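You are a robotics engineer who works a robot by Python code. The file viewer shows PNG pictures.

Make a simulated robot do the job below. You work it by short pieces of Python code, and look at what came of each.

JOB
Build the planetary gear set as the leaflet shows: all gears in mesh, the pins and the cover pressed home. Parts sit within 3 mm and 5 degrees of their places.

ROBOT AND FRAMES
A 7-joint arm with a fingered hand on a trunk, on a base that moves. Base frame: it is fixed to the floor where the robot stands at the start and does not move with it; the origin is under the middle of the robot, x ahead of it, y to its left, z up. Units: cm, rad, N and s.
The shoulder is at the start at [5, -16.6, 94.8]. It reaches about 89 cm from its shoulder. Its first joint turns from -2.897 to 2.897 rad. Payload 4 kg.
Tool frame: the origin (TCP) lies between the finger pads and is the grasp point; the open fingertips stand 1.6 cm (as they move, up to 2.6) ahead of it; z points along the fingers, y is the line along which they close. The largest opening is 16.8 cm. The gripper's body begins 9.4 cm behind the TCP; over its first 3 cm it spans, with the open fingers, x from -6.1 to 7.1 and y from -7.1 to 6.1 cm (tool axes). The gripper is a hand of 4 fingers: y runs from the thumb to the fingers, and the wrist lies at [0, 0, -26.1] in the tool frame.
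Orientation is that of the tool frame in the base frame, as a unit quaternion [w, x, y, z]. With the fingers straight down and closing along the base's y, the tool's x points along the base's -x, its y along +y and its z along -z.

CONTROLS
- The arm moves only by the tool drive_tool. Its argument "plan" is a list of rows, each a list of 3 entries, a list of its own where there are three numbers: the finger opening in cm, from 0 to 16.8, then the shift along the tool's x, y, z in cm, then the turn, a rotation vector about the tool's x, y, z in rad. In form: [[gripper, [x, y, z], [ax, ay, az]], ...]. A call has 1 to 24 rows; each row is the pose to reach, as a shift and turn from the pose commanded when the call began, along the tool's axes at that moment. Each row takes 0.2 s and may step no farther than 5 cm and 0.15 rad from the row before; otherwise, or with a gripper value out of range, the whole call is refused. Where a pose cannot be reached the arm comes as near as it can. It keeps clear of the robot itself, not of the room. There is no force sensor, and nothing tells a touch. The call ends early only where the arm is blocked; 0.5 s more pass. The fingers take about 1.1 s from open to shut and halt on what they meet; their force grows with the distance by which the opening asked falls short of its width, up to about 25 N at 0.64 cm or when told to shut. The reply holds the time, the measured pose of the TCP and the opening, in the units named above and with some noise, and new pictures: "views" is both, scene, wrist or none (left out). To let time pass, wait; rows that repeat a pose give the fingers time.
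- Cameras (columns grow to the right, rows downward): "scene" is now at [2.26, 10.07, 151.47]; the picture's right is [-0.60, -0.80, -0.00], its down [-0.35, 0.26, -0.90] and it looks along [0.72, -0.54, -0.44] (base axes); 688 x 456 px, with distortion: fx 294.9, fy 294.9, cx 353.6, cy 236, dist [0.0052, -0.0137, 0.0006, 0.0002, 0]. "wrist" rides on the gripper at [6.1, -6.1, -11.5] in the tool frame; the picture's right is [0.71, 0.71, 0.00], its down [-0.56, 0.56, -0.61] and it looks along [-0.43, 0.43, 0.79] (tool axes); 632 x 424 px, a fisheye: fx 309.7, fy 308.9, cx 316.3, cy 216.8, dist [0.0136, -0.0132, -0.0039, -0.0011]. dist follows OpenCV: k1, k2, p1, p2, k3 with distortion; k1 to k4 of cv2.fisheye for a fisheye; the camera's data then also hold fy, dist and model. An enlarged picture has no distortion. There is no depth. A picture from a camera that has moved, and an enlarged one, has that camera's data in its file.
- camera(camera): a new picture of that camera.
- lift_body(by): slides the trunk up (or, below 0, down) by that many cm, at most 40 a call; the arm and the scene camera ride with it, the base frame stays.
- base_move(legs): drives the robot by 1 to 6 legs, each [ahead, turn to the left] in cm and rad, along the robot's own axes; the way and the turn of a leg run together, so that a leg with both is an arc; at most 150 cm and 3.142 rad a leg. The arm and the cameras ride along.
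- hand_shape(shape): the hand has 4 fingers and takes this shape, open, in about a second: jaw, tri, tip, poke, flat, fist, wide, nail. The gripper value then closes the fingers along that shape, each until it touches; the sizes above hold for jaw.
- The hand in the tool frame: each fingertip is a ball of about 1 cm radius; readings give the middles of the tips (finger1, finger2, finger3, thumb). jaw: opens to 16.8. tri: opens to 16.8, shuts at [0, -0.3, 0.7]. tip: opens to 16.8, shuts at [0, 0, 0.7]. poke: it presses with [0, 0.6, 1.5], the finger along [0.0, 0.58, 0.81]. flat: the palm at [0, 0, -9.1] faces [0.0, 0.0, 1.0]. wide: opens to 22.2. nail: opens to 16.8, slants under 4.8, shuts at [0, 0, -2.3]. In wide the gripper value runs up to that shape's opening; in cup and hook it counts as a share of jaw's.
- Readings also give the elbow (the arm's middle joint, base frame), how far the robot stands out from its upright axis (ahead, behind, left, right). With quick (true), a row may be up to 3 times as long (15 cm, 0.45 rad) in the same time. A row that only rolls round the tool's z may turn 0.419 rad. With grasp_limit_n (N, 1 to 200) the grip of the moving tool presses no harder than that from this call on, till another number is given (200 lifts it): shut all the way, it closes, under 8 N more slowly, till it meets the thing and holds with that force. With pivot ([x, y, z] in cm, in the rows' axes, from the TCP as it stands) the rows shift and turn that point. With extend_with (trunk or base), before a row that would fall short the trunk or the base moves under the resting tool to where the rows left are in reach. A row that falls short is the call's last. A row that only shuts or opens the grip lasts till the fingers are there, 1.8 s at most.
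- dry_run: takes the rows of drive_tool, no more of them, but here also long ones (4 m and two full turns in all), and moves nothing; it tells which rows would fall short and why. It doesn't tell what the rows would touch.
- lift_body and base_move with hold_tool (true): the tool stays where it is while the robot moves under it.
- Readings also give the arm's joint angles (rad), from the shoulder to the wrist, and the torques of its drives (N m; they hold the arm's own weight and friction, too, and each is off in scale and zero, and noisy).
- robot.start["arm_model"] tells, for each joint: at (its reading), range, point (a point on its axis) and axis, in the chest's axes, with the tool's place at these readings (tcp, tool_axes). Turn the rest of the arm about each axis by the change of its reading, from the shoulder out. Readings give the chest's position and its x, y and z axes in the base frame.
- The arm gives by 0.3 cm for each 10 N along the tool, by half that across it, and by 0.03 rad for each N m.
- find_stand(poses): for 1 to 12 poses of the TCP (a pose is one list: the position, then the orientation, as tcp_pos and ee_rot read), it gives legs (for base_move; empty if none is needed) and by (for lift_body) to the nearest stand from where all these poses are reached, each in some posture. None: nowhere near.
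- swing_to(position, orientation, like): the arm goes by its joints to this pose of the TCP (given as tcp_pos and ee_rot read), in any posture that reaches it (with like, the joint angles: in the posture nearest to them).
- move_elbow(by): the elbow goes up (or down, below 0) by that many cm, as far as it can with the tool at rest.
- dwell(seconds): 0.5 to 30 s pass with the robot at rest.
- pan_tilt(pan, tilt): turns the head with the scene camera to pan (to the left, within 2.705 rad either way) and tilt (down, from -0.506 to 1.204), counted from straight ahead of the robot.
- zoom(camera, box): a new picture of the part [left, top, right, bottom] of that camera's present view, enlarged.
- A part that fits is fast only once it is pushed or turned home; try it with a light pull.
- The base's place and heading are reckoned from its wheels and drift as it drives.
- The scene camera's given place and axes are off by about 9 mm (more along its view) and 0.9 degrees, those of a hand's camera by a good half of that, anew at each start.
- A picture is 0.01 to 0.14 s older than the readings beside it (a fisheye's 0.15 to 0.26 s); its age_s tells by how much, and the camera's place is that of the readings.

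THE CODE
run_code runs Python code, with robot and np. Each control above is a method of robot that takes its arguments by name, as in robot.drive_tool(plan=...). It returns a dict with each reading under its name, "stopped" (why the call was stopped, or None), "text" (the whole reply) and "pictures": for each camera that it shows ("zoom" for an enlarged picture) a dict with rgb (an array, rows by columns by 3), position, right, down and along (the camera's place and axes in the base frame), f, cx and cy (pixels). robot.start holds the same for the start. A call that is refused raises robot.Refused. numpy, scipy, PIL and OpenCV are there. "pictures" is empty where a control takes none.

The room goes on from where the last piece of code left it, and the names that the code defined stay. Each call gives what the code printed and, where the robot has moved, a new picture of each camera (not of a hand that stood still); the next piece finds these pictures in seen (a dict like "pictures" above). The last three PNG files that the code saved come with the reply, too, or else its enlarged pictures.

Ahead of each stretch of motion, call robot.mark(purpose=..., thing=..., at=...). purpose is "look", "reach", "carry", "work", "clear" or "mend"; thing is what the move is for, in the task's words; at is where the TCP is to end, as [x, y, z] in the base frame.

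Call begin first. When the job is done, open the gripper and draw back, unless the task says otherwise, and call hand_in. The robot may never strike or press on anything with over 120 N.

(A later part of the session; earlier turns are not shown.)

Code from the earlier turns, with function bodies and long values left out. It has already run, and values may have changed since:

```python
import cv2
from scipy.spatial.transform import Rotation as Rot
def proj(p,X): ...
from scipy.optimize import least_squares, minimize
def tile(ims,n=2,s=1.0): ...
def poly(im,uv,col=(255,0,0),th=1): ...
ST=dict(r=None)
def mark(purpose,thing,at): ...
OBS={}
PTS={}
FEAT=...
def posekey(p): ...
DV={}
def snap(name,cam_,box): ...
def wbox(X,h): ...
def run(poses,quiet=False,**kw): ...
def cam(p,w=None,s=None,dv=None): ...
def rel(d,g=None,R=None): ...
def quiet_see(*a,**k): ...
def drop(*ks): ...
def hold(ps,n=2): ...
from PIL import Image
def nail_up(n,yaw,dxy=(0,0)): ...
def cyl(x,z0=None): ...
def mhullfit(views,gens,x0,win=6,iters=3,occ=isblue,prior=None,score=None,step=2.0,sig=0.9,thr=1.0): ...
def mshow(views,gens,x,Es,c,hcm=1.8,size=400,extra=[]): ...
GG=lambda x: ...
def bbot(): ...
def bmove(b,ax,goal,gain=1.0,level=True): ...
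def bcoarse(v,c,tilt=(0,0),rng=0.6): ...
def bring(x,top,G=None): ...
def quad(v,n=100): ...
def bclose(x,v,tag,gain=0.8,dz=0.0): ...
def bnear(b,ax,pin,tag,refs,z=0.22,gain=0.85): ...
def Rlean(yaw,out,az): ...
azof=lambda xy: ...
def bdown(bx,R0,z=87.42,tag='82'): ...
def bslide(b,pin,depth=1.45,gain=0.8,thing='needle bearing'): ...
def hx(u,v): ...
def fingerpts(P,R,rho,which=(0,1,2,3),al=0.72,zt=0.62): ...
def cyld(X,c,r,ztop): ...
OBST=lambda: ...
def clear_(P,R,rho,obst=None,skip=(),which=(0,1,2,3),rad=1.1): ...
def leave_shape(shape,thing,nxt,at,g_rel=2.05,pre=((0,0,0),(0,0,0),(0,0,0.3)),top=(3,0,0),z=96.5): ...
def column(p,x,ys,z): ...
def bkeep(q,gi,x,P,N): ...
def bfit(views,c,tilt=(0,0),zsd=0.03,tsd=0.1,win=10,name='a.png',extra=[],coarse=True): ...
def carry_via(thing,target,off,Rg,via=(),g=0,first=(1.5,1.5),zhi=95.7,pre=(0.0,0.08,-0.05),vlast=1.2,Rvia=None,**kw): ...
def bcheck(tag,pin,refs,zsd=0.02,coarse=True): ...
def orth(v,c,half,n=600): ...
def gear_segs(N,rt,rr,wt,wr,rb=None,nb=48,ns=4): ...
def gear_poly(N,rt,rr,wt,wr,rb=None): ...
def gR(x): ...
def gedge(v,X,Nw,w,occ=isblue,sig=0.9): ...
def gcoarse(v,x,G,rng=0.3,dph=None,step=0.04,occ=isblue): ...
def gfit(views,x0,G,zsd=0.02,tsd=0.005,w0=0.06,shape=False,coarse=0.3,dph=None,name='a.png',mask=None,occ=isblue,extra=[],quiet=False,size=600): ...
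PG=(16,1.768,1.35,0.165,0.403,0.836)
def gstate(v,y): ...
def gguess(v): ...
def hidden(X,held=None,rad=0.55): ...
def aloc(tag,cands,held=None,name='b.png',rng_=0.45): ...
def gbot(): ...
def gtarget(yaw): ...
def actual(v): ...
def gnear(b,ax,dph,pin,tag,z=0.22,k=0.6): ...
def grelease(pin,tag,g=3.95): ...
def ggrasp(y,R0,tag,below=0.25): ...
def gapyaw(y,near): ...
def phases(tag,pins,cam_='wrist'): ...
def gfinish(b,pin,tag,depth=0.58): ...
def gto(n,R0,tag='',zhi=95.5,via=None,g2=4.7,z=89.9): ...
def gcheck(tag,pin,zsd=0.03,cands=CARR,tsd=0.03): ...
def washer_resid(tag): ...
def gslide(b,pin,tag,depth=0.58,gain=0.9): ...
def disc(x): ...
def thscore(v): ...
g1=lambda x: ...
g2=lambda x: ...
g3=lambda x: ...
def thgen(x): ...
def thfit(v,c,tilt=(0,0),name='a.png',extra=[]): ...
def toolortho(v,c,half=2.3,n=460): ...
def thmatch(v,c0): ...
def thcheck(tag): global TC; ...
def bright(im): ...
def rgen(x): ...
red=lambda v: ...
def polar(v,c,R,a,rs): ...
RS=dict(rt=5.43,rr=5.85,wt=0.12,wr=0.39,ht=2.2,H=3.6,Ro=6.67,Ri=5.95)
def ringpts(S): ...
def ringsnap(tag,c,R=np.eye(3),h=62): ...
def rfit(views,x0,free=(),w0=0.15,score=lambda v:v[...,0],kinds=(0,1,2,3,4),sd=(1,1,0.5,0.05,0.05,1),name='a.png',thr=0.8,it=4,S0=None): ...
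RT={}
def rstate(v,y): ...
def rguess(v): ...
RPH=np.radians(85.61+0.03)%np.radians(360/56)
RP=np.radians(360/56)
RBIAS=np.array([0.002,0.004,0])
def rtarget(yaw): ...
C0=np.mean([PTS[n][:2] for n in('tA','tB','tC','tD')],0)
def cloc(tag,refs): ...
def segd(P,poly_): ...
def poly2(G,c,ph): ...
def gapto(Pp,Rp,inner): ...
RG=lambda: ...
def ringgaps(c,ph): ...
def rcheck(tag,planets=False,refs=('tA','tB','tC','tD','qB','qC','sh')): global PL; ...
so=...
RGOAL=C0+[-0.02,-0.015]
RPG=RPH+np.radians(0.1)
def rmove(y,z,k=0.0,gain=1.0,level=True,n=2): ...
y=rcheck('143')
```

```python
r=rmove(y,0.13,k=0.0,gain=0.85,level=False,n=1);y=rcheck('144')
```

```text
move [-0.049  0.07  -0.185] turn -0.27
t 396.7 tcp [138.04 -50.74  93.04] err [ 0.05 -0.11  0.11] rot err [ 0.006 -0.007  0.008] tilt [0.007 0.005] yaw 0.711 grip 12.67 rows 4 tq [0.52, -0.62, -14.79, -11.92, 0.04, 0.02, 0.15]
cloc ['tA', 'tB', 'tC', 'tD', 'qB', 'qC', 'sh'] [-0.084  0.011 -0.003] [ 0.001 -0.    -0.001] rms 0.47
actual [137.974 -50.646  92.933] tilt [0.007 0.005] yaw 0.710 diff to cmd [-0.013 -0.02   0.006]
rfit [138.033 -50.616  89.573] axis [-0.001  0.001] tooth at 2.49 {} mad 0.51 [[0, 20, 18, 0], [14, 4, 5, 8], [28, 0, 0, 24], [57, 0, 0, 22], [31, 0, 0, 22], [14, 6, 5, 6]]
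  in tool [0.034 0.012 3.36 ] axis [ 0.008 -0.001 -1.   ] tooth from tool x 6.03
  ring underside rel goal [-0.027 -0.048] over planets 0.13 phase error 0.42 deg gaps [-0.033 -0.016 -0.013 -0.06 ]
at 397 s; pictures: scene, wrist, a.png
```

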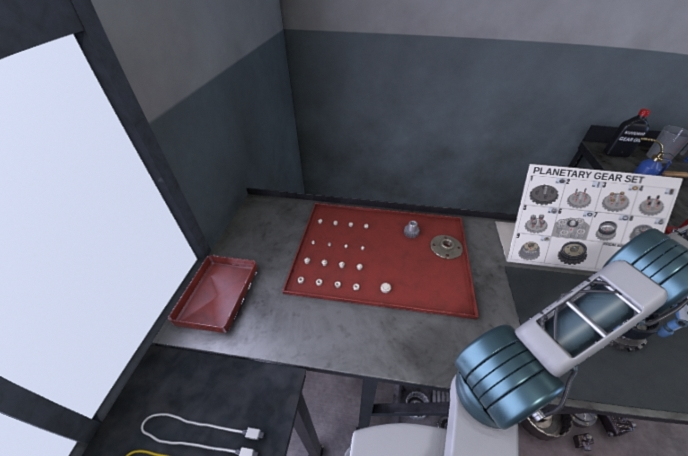

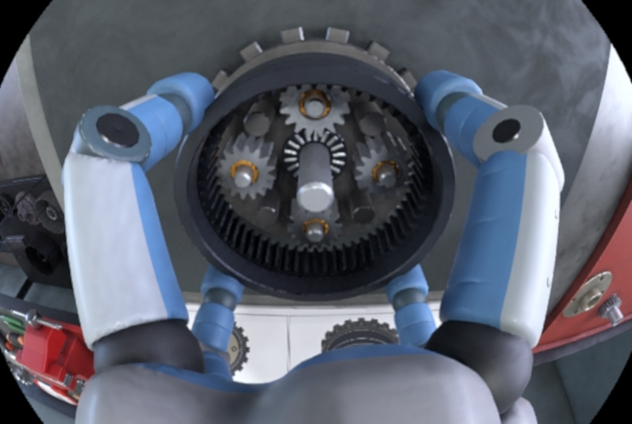

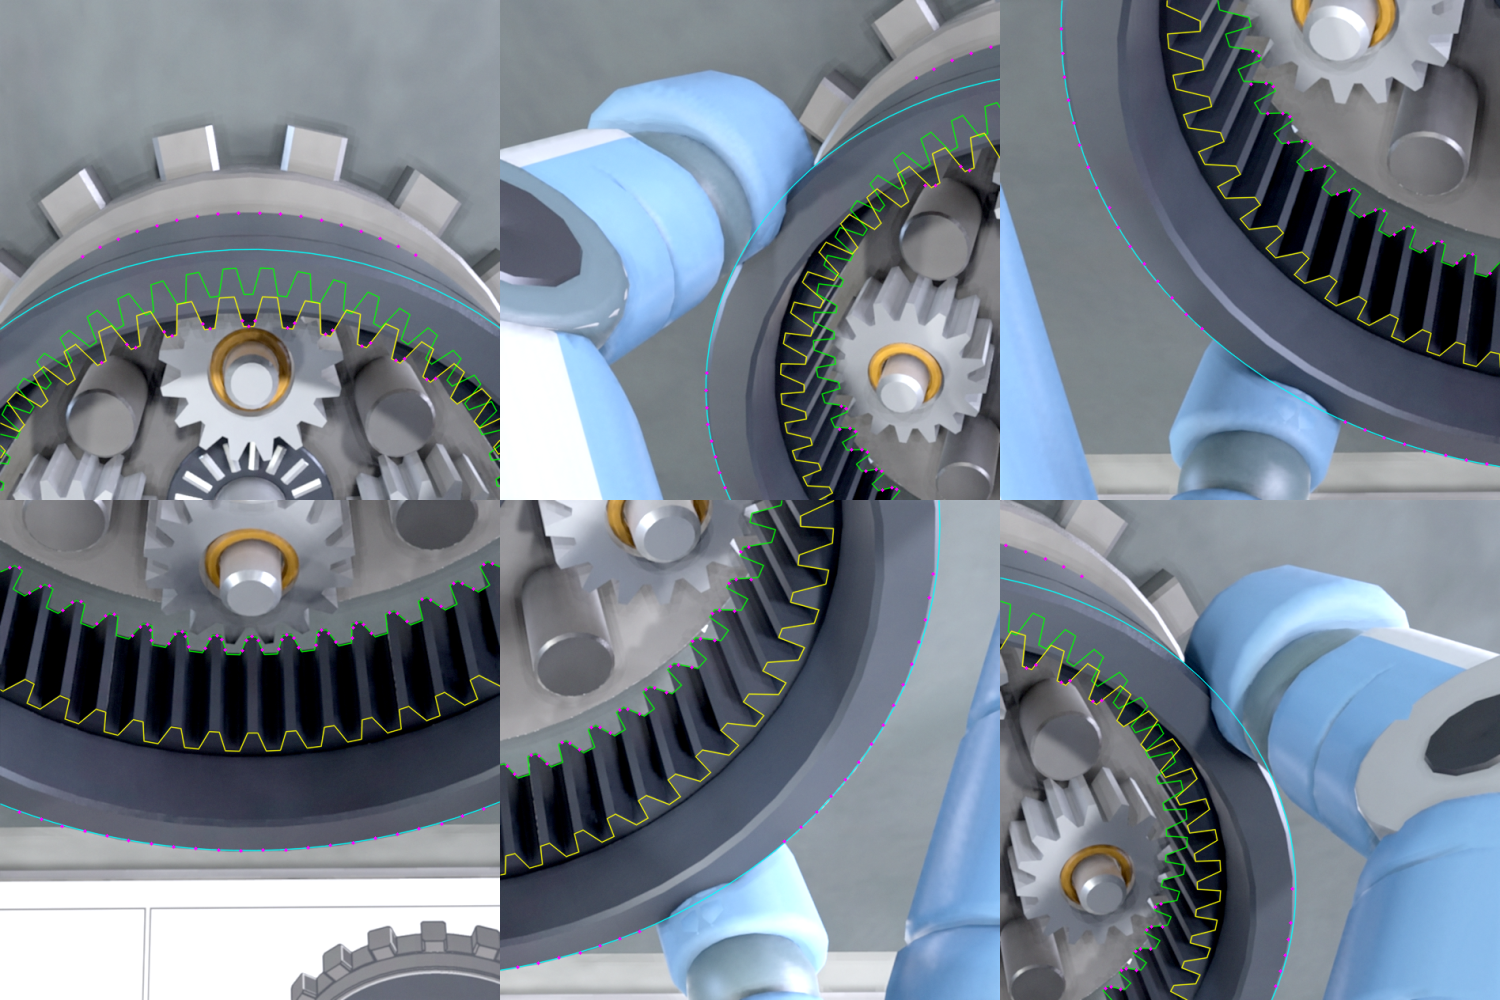

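```python
RPG=RPH+np.radians(0.05);r=rmove(y,0.1,k=0.0,gain=1.0,level=False,n=1);y=rcheck('145')
```

```text
move [ 0.007  0.034 -0.033] turn -0.37
t 398.1 tcp [137.96 -50.61  92.99] err [-0.02  0.    0.09] rot err [-0.002 -0.008  0.003] tilt [ 0.008 -0.004] yaw 0.700 grip 12.67 rows 4 tq [0.48, -0.61, -14.86, -11.99, 0.03, -0.01, 0.15]
cloc ['tA', 'tB', 'tC', 'tD', 'qB', 'qC', 'sh'] [-0.075 -0.026 -0.044] [ 0.001 -0.     0.001] rms 0.47
actual [137.967 -50.563  92.876] tilt [ 0.008 -0.003] yaw 0.701 diff to cmd [-0.014  0.05  -0.024]
rfit [138.029 -50.561  89.517] axis [-0.002  0.008] tooth at 1.96 {} mad 0.43 [[0, 20, 18, 0], [13, 3, 5, 7], [28, 0, 0, 25], [57, 0, 0, 22], [31, 0, 0, 23], [14, 6, 5, 6]]
  in tool [0.035 0.013 3.358] axis [ 0.008 -0.    -1.   ] tooth from tool x 6.04
  ring underside rel goal [-0.031  0.007] over planets 0.08 phase error -0.11 deg gaps [ 0.029 -0.015 -0.023  0.04 ]
at 398 s; pictures: scene, wrist, a.png
```

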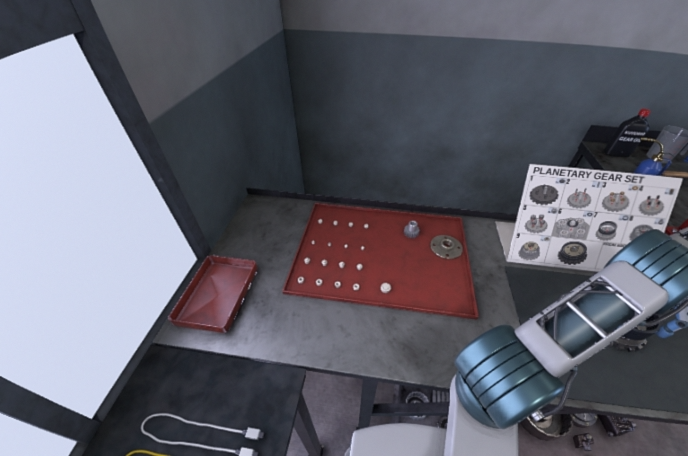

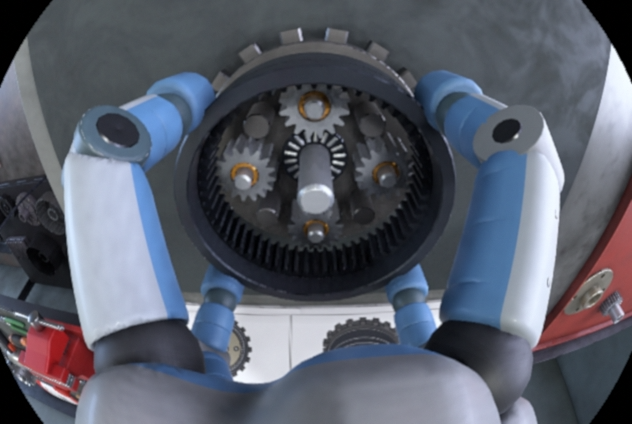

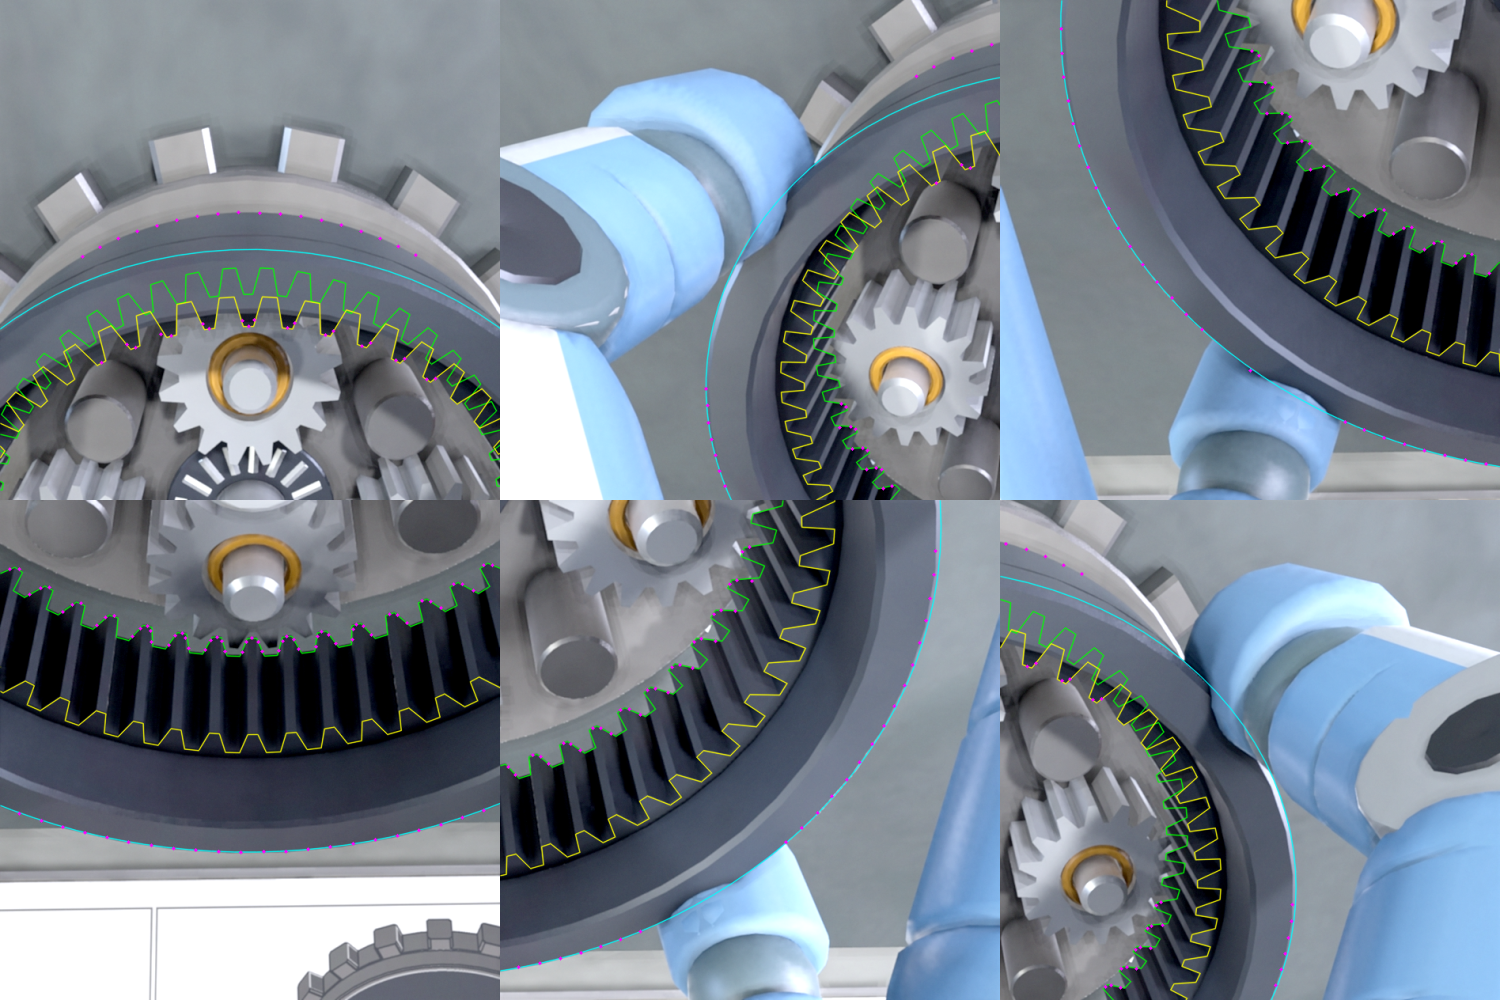

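```python
d=np.array([0.005,-0.02,-0.55]);mark('carry','ring gear',ST['cp']+d)
r=run(hold([rel(d*[1,1,f_]) for f_ in (0.3,0.65,1.0)],2));y=rcheck('146')
```

```text
t 399.6 tcp [138.  -50.7  92.4] err [ 0.03 -0.12  0.07] rot err [-0.002 -0.008  0.003] tilt [ 0.008 -0.004] yaw 0.700 grip 12.67 rows 5 tq [0.46, -0.69, -14.91, -11.99, -0.02, 0.02, 0.13]
cloc ['tA', 'tB', 'tC', 'tD', 'qB', 'qC', 'sh'] [-0.051  0.06   0.018] [ 0.001 -0.    -0.   ] rms 0.48
actual [138.021 -50.544  92.359] tilt [ 0.009 -0.003] yaw 0.700 diff to cmd [0.048 0.039 0.034]
rfit [138.085 -50.543  89.   ] axis [-0.002  0.009] tooth at 1.94 {} mad 0.53 [[0, 19, 18, 0], [10, 2, 5, 7], [26, 0, 0, 24], [40, 0, 0, 22], [26, 0, 0, 23], [9, 6, 5, 5]]
  in tool [0.034 0.014 3.36 ] axis [ 0.009  0.    -1.   ] tooth from tool x 6.04
  ring underside rel goal [0.026 0.025] over planets -0.44 phase error -0.13 deg gaps [ 0.016  0.027 -0.043  0.007]
at 400 s; pictures: scene, wrist, a.png
```

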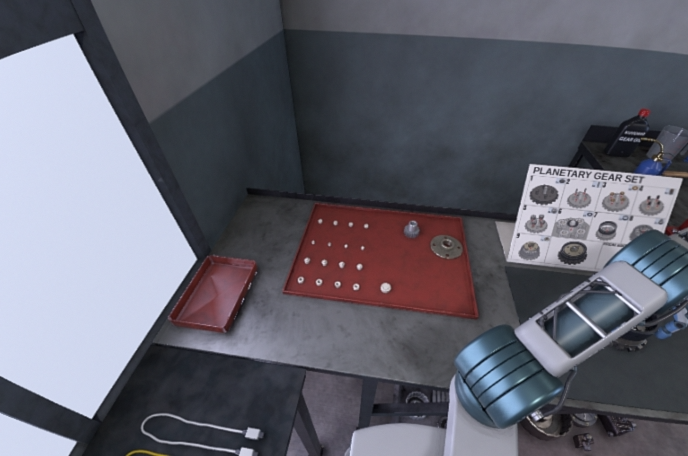

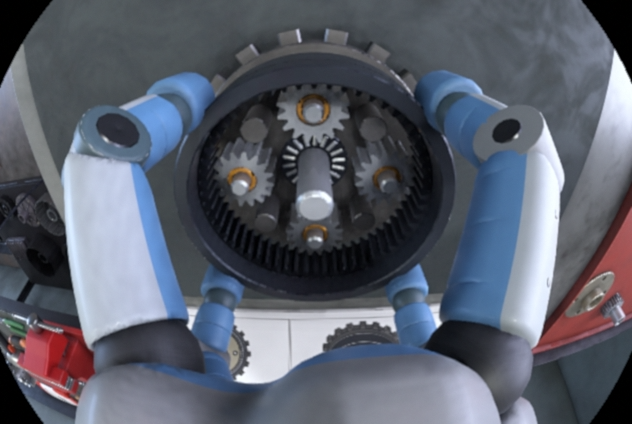

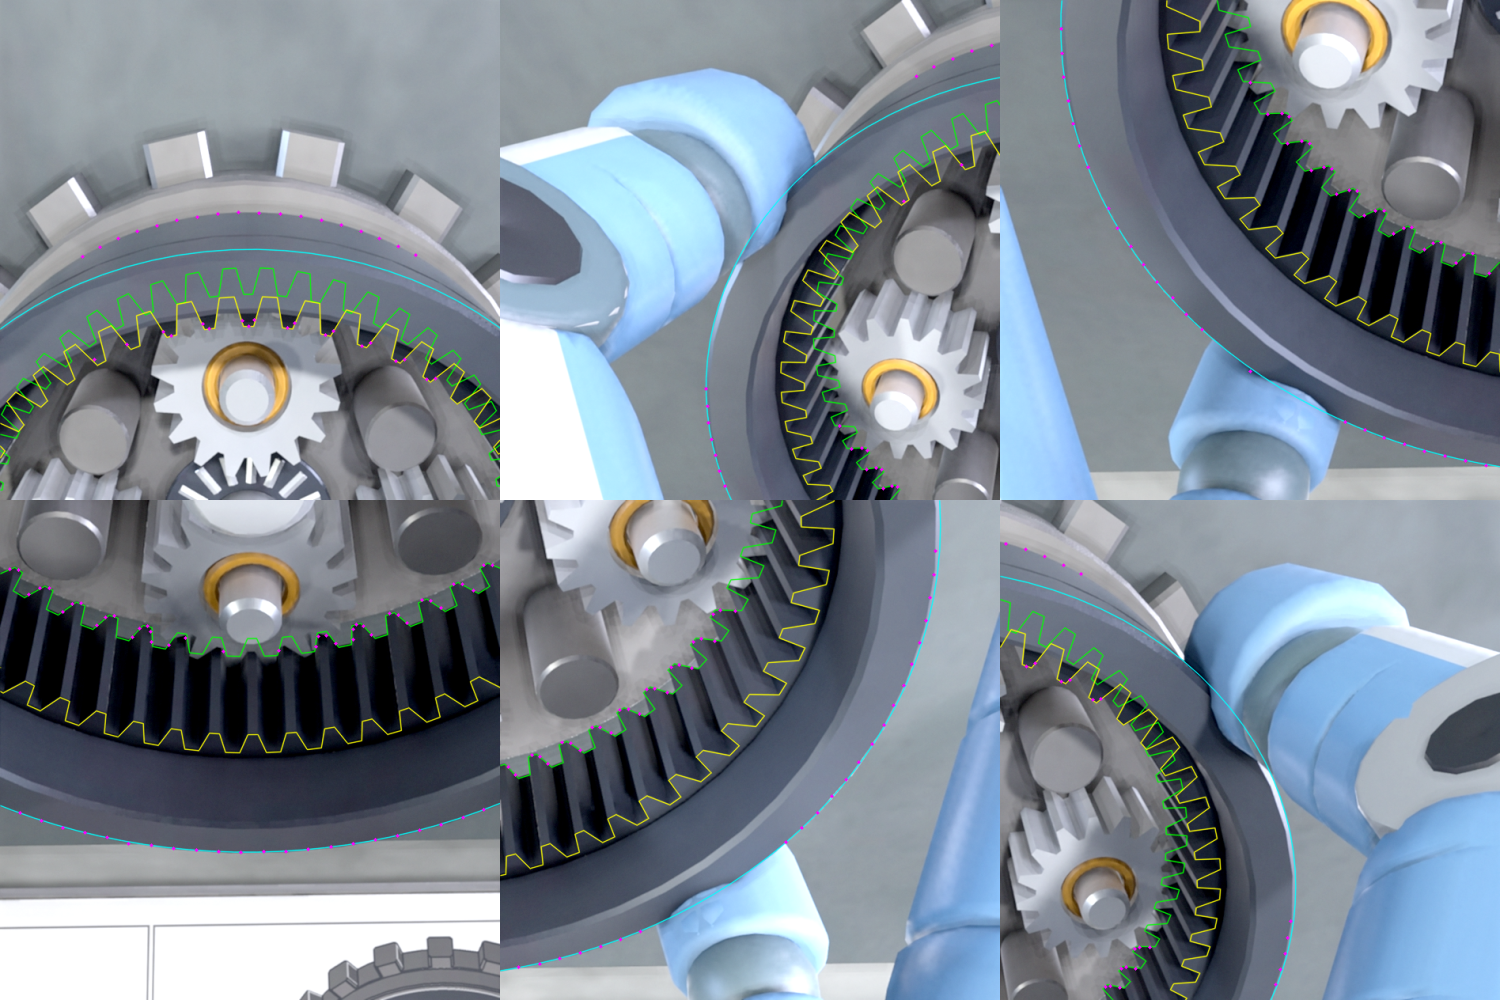

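```python
d=np.array([-0.03,-0.03,87.265-y[2]-0.2]);mark('carry','ring gear',ST['cp']+d)
r=run(hold([rel(d*f_) for f_ in (0.2,0.42,0.64,0.82,0.93,1.0)],2));y=rcheck('147',True,refs=('tA','tB','tC','tD','qA','qB','qC','qD','sh'));print('underside over plate %.2f'%(y[2]-87.265))
```

```text
t 401.6 tcp [137.99 -50.59  91.04] err [-0.   -0.02  0.62] rot err [-0.007 -0.005  0.001] tilt [ 0.005 -0.009] yaw 0.698 grip 12.08 rows 8 tq [-0.88, -0.96, -10.67, -7.34, -0.43, 0.28, 0.07]
cloc ['tA', 'tB', 'tC', 'tD', 'qA', 'qB', 'qC', 'qD', 'sh'] [-0.048 -0.033 -0.029] [ 0.002  0.    -0.001] rms 0.53
actual [137.938 -50.549  90.934] tilt [ 0.004 -0.006] yaw 0.696 diff to cmd [-0.053  0.024  0.509]
rfit [137.98  -50.547  87.593] axis [-0.003  0.016] tooth at 1.94 {} mad 2.22 [[0, 11, 2, 0], [4, 6, 0, 0], [7, 0, 0, 0], [12, 0, 0, 0], [8, 0, 0, 0], [4, 4, 1, 0]]
  in tool [0.034 0.    3.341] axis [ 0.008 -0.006 -1.   ] tooth from tool x 5.77
tA rel seat [0.06 0.01 0.02] phase error -5.36
tB rel seat [-0.11 -0.02  0.02] phase error -9.24
tC rel seat [0.03 0.08 0.02] phase error 4.63
tD rel seat [ 0.05 -0.02  0.02] phase error 7.97
  ring underside rel goal [-0.08   0.021] over planets -1.85 phase error -0.13 deg gaps [-0.15  -0.143 -0.149 -0.123]
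underside over plate 0.33
at 402 s; pictures: scene, wrist, a.png
```

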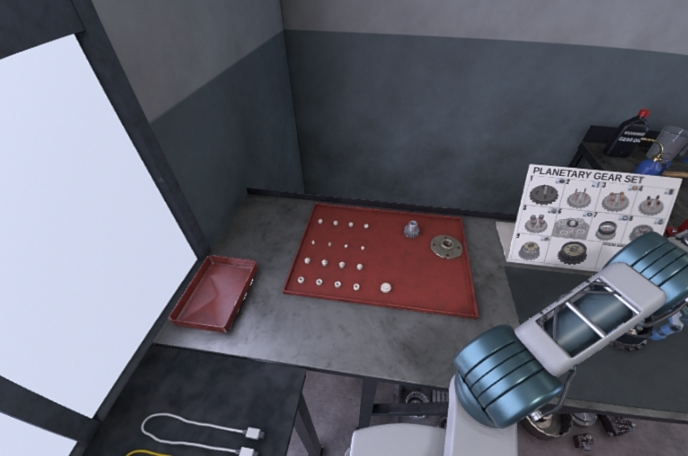

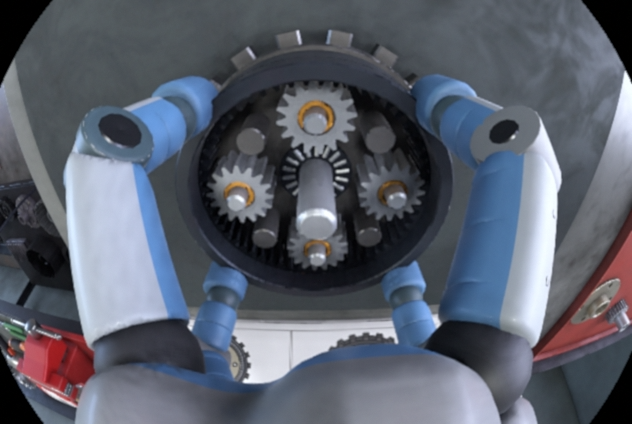

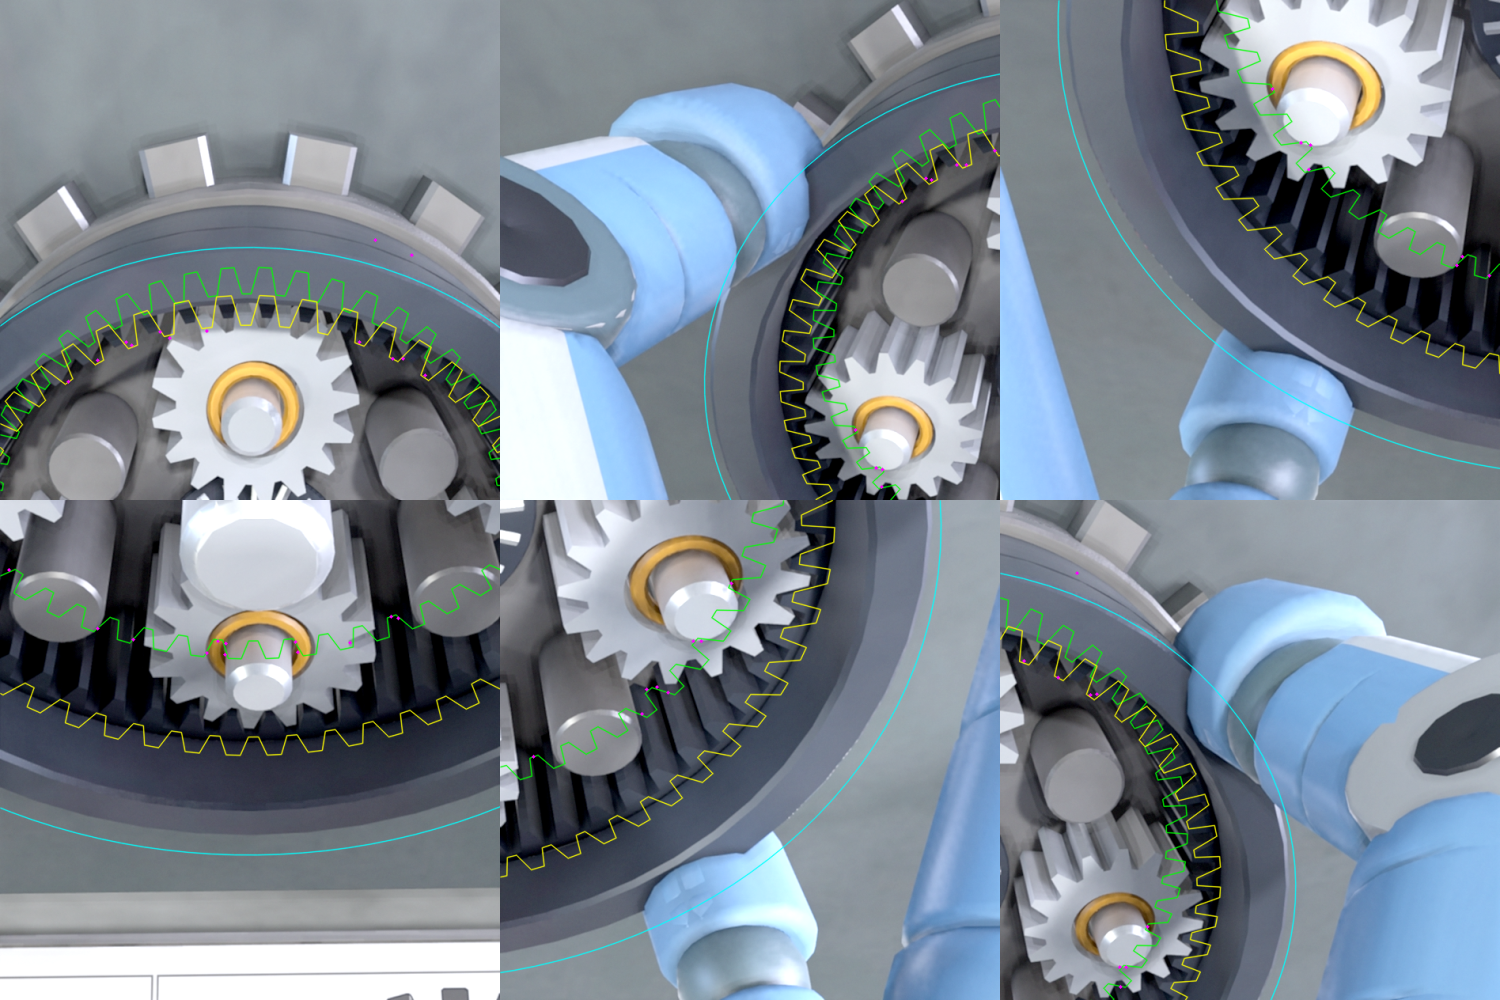

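```python
print(ST['r']['fingertips'])
p=snap('S147','scene',[585,290,688,358]);Image.fromarray(bright(p['rgb'])).resize((1376,908),Image.LANCZOS).save('b.png')
p=snap('W147all','wrist',[156,20,476,340]);Image.fromarray(bright(p['rgb'])).resize((1200,1200),Image.LANCZOS).save('c.png')
vs=['R147_%d'%i for i in range(6)]
for z0 in (87.2,86.8,86.4):
    y=rfit(vs,[138.1,-50.7,z0,0,0,RPH],kinds=(2,3),w0=0.4,sd=(1,1,1,0.05,0.05,0.001),it=5,score=lambda v:np.log(v.mean(-1)+8)*40,thr=0.7)
```

```text
[[7.01, 0.12, 0.74], [0.01, 6.87, 0.72], [-6.85, -0.02, 0.67], [-0.04, -6.91, 0.73]]
rfit [137.955 -50.488  87.247] axis [-0.002  0.017] tooth at 2.07 {} mad 0.50 [[0, 0, 16, 0], [0, 0, 4, 8], [0, 0, 0, 23], [0, 0, 0, 23], [0, 0, 0, 24], [0, 0, 4, 11]]
rfit [138.255 -50.671  86.696] axis [-0.074  0.043] tooth at 2.07 {} mad 0.72 [[0, 0, 10, 0], [0, 0, 0, 4], [0, 0, 0, 14], [0, 0, 0, 8], [0, 0, 0, 17], [0, 0, 6, 11]]
rfit [138.209 -50.677  86.387] axis [0.073 0.037] tooth at 2.07 {} mad 0.82 [[0, 0, 10, 0], [0, 0, 2, 8], [0, 0, 0, 27], [0, 0, 0, 22], [0, 0, 0, 10], [0, 0, 0, 3]]
at 402 s; pictures: b.png, c.png, a.png
```

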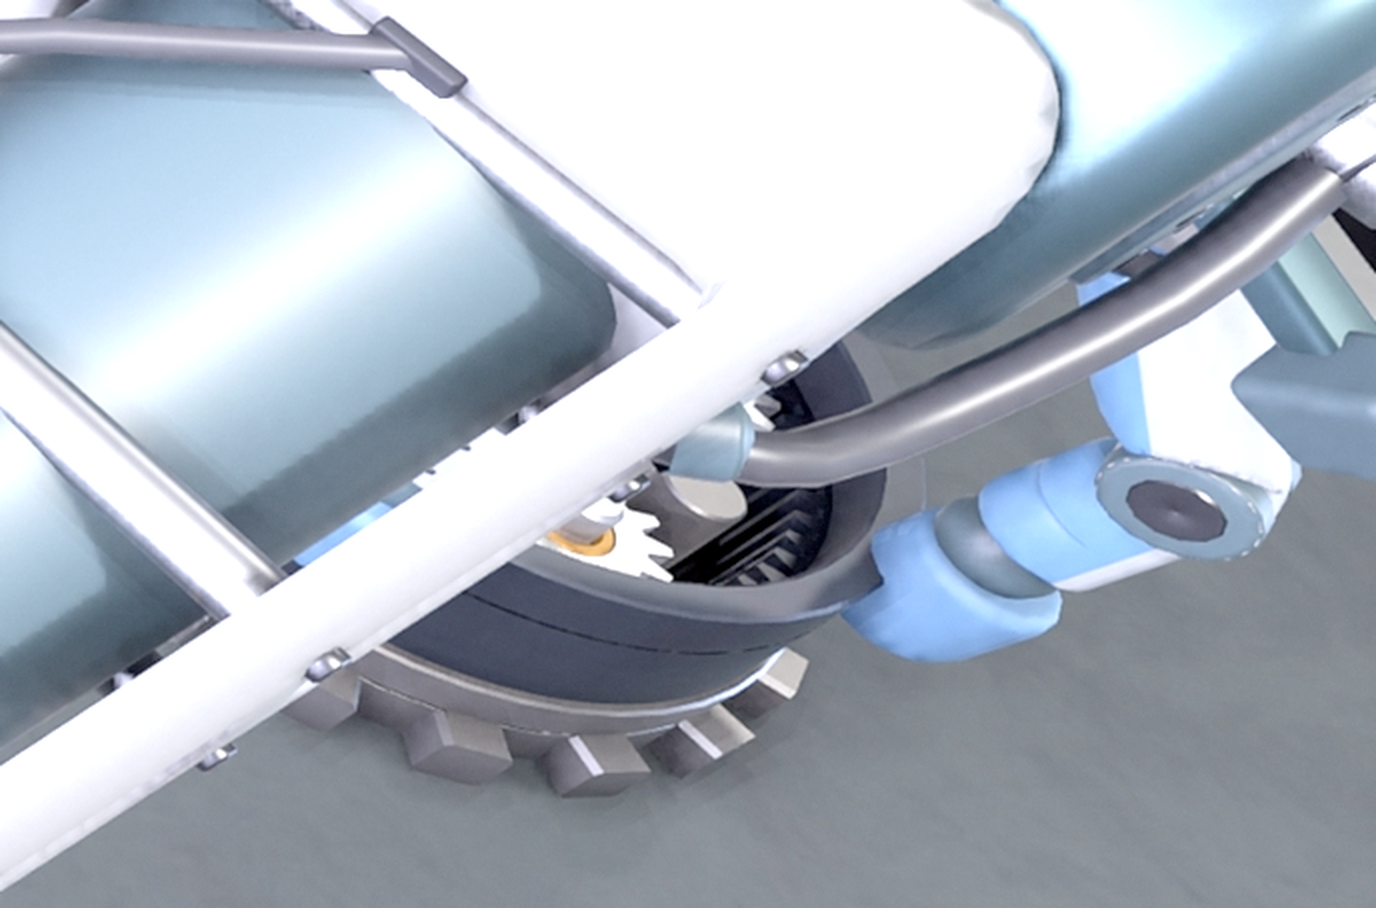

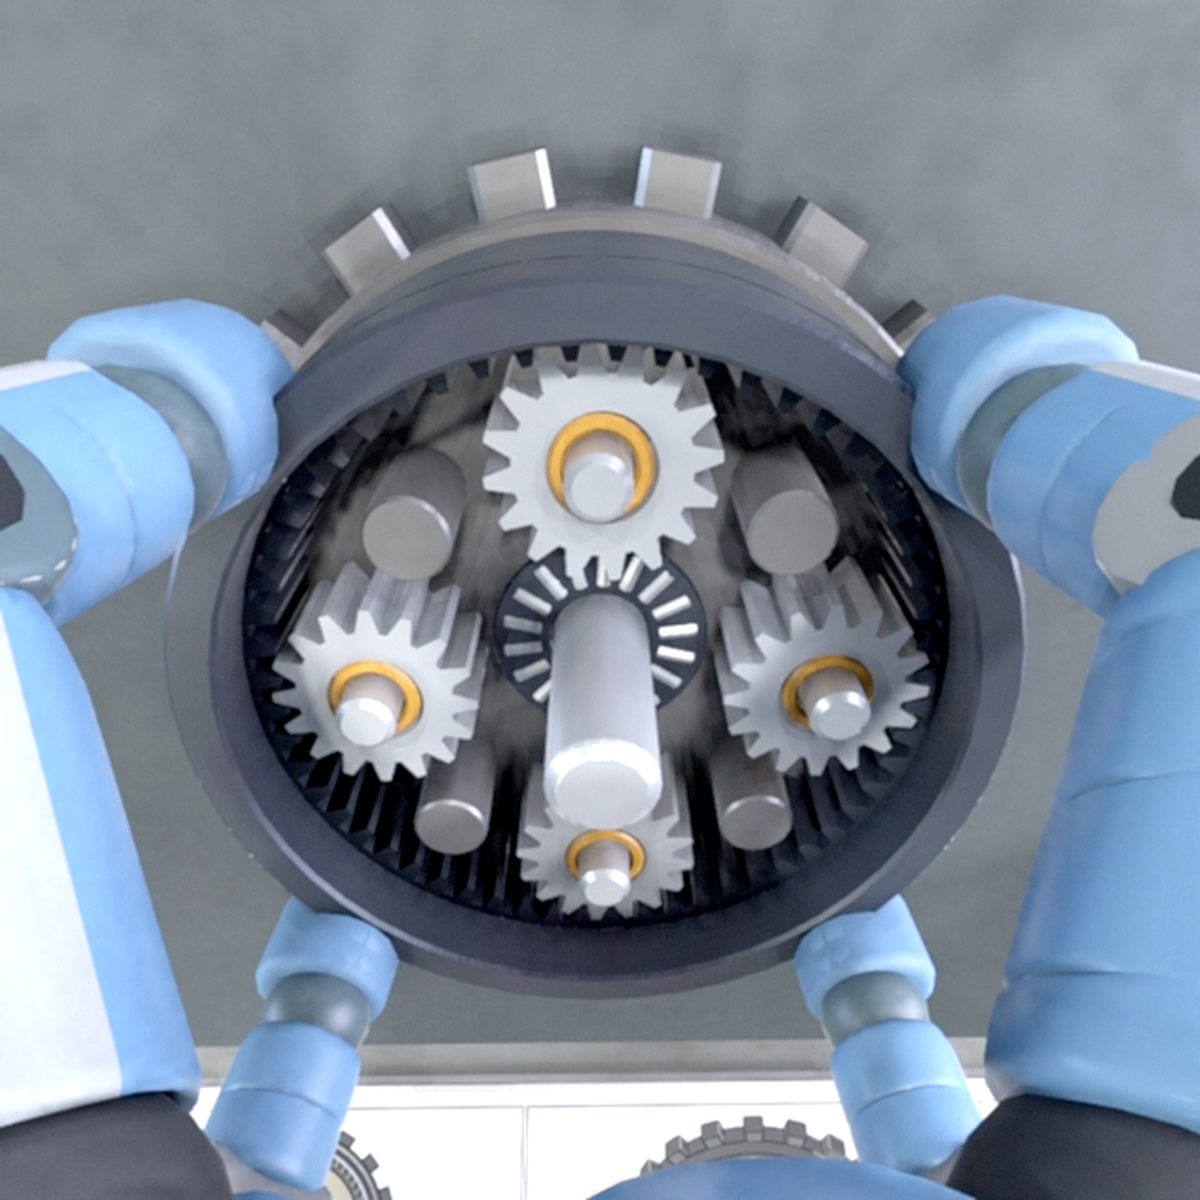

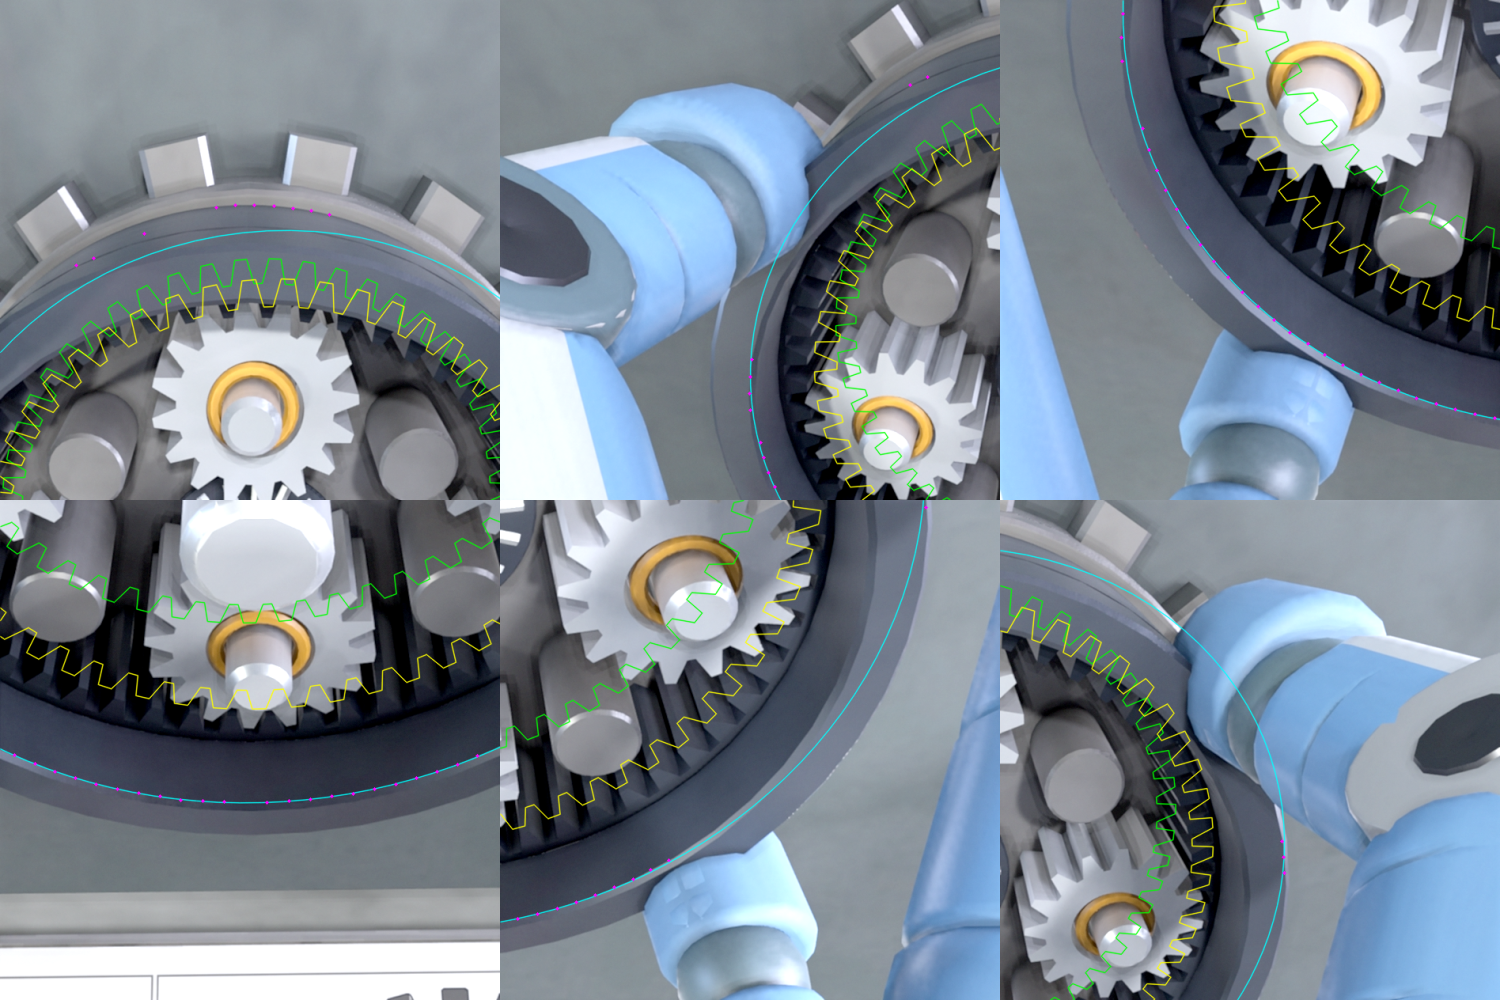

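```python
mark('clear','ring gear',ST['cp']+[0,0,0.45])
r=run([rel([0,0,0.25],0),rel([0,0,0.45],0),rel([0,0,0.45],14.4),rel([0,0,0.45],14.4)])
print(ST['tips'])
cloc('r9',['tA','tB','tC','tD','qB','qC','sh'])
vs=ringsnap('r9',np.r_[C0,87.265]);actual(vs[0])
SC=lambda v:np.log(v.mean(-1)+8)*40
y=rfit(vs,np.r_[C0,87.265,0,0,RPH],kinds=(2,3),w0=0.3,score=SC,thr=0.7,sd=(1,1,0.1,0.01,0.01,1),name='c.png')
y=rfit(vs,y,w0=0.12,score=SC,thr=0.7,sd=(1,1,0.1,0.01,0.01,1),name='c.png');YR=y
PL=phases('r9',['tA','tB','tC','tD'])
p=snap('ringall','wrist',wbox(np.r_[C0,89.4],120));Image.fromarray(bright(p['rgb'])).save('a.png')
```

```text
t 403.8 tcp [137.95 -50.61  90.89] err [ 0.01 -0.06 -0.49] rot err [-0.001 -0.005  0.001] tilt [ 0.005 -0.002] yaw 0.698 grip 14.4 rows 4 tq [0.58, -0.59, -11.5, -8.51, 0.04, -0.15, 0.15]
[[ 8.02 -0.01  0.64]
 [-0.02  8.09  0.65]
 [-8.17  0.02  0.66]
 [-0.08 -8.23  0.69]]
cloc ['tA', 'tB', 'tC', 'tD', 'qB', 'qC', 'sh'] [-0.037  0.021  0.101] [ 0.001 -0.001 -0.001] rms 0.47
actual [138.004 -50.562  90.943] tilt [ 0.006 -0.001] yaw 0.698 diff to cmd [ 0.066 -0.013 -0.442]
rfit [138.007 -50.522  87.251] axis [-0.002  0.014] tooth at 1.80 {} mad 0.42 [[0, 0, 16, 0], [0, 0, 4, 9], [0, 0, 0, 27], [0, 0, 0, 23], [0, 0, 0, 27], [0, 0, 4, 13]]
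rfit [138.008 -50.523  87.247] axis [-0.001  0.015] tooth at 2.03 {} mad 0.76 [[0, 14, 16, 0], [0, 4, 4, 9], [8, 0, 0, 27], [20, 0, 0, 23], [9, 0, 0, 26], [2, 6, 4, 13]]
tA rel seat [ 0.08 -0.01  0.01] phase error -6.56
tB rel seat [-0.11 -0.02  0.02] phase error -9.29
tC rel seat [0.04 0.09 0.02] phase error 5.37
tD rel seat [ 0.06 -0.01  0.05] phase error 7.93
at 404 s; pictures: scene, wrist, c.png, a.png
```

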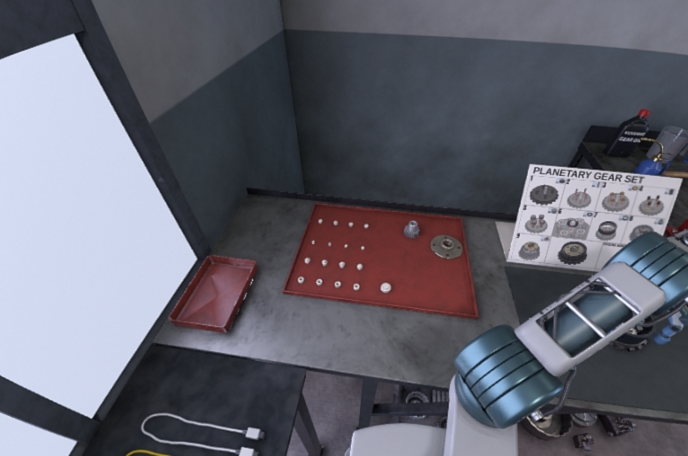

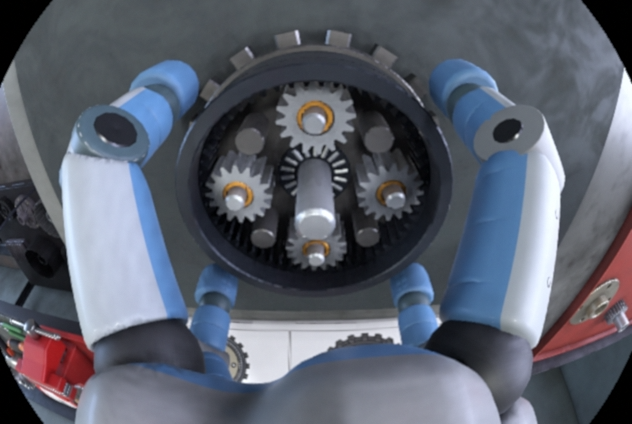

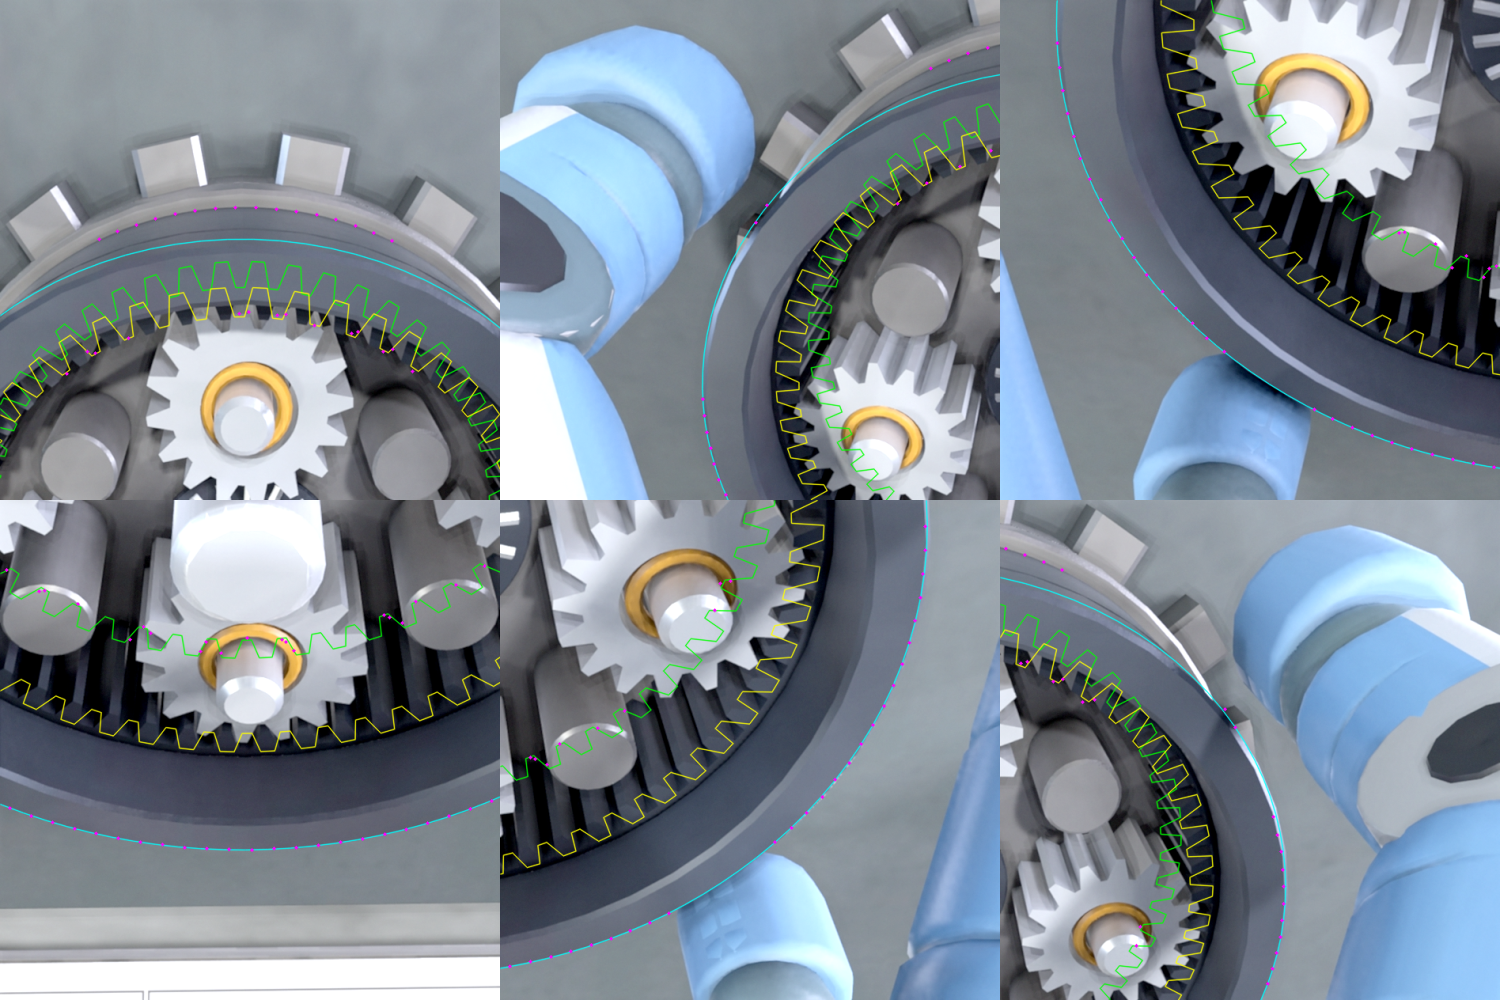

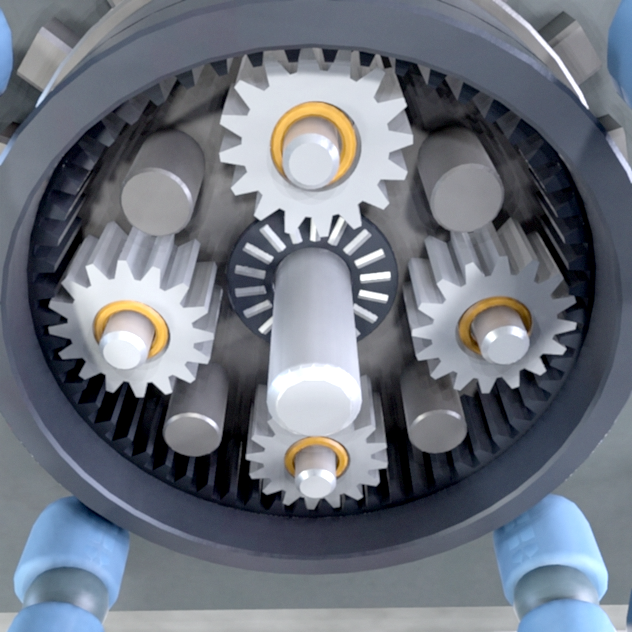

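```python
print(ringgaps(YR[:2],YR[5]))
ims=[];ims2=[]
for n in ['tA','tB','tC','tD']:
    e=(PTS[n][:2]-C0)/4;X=np.r_[C0+e*5.2,89.44]
    p=snap('M'+n,'wrist',wbox(X,36));q=cam(p)
    im=(255*(p['rgb']/255.)**0.45).astype(np.uint8).copy();ims.append(cv2.resize(im,(500,500),interpolation=cv2.INTER_AREA))
    im=im.copy();poly(im,proj(q,PL[n][:3]+gear_poly(*PG)@gR(PL[n]).T),(0,255,0))
    G=gear_poly(56,RS['rt'],RS['rr'],RS['wt'],RS['wr']);poly(im,proj(q,YR[:3]+(G+[0,0,RS['ht']])@gR(YR).T),(255,255,0))
    ims2.append(cv2.resize(im,(500,500),interpolation=cv2.INTER_AREA))
Image.fromarray(tile(ims+ims2,4)).save('a.png');print(RS)
```

```text
[-0.116 -0.125 -0.155 -0.124]
{'rt': 5.422, 'rr': 5.85, 'wt': 0.16, 'wr': 0.428, 'ht': 2.21, 'H': 3.54, 'Ro': 6.696, 'Ri': 5.95}
at 404 s; pictures: a.png
```

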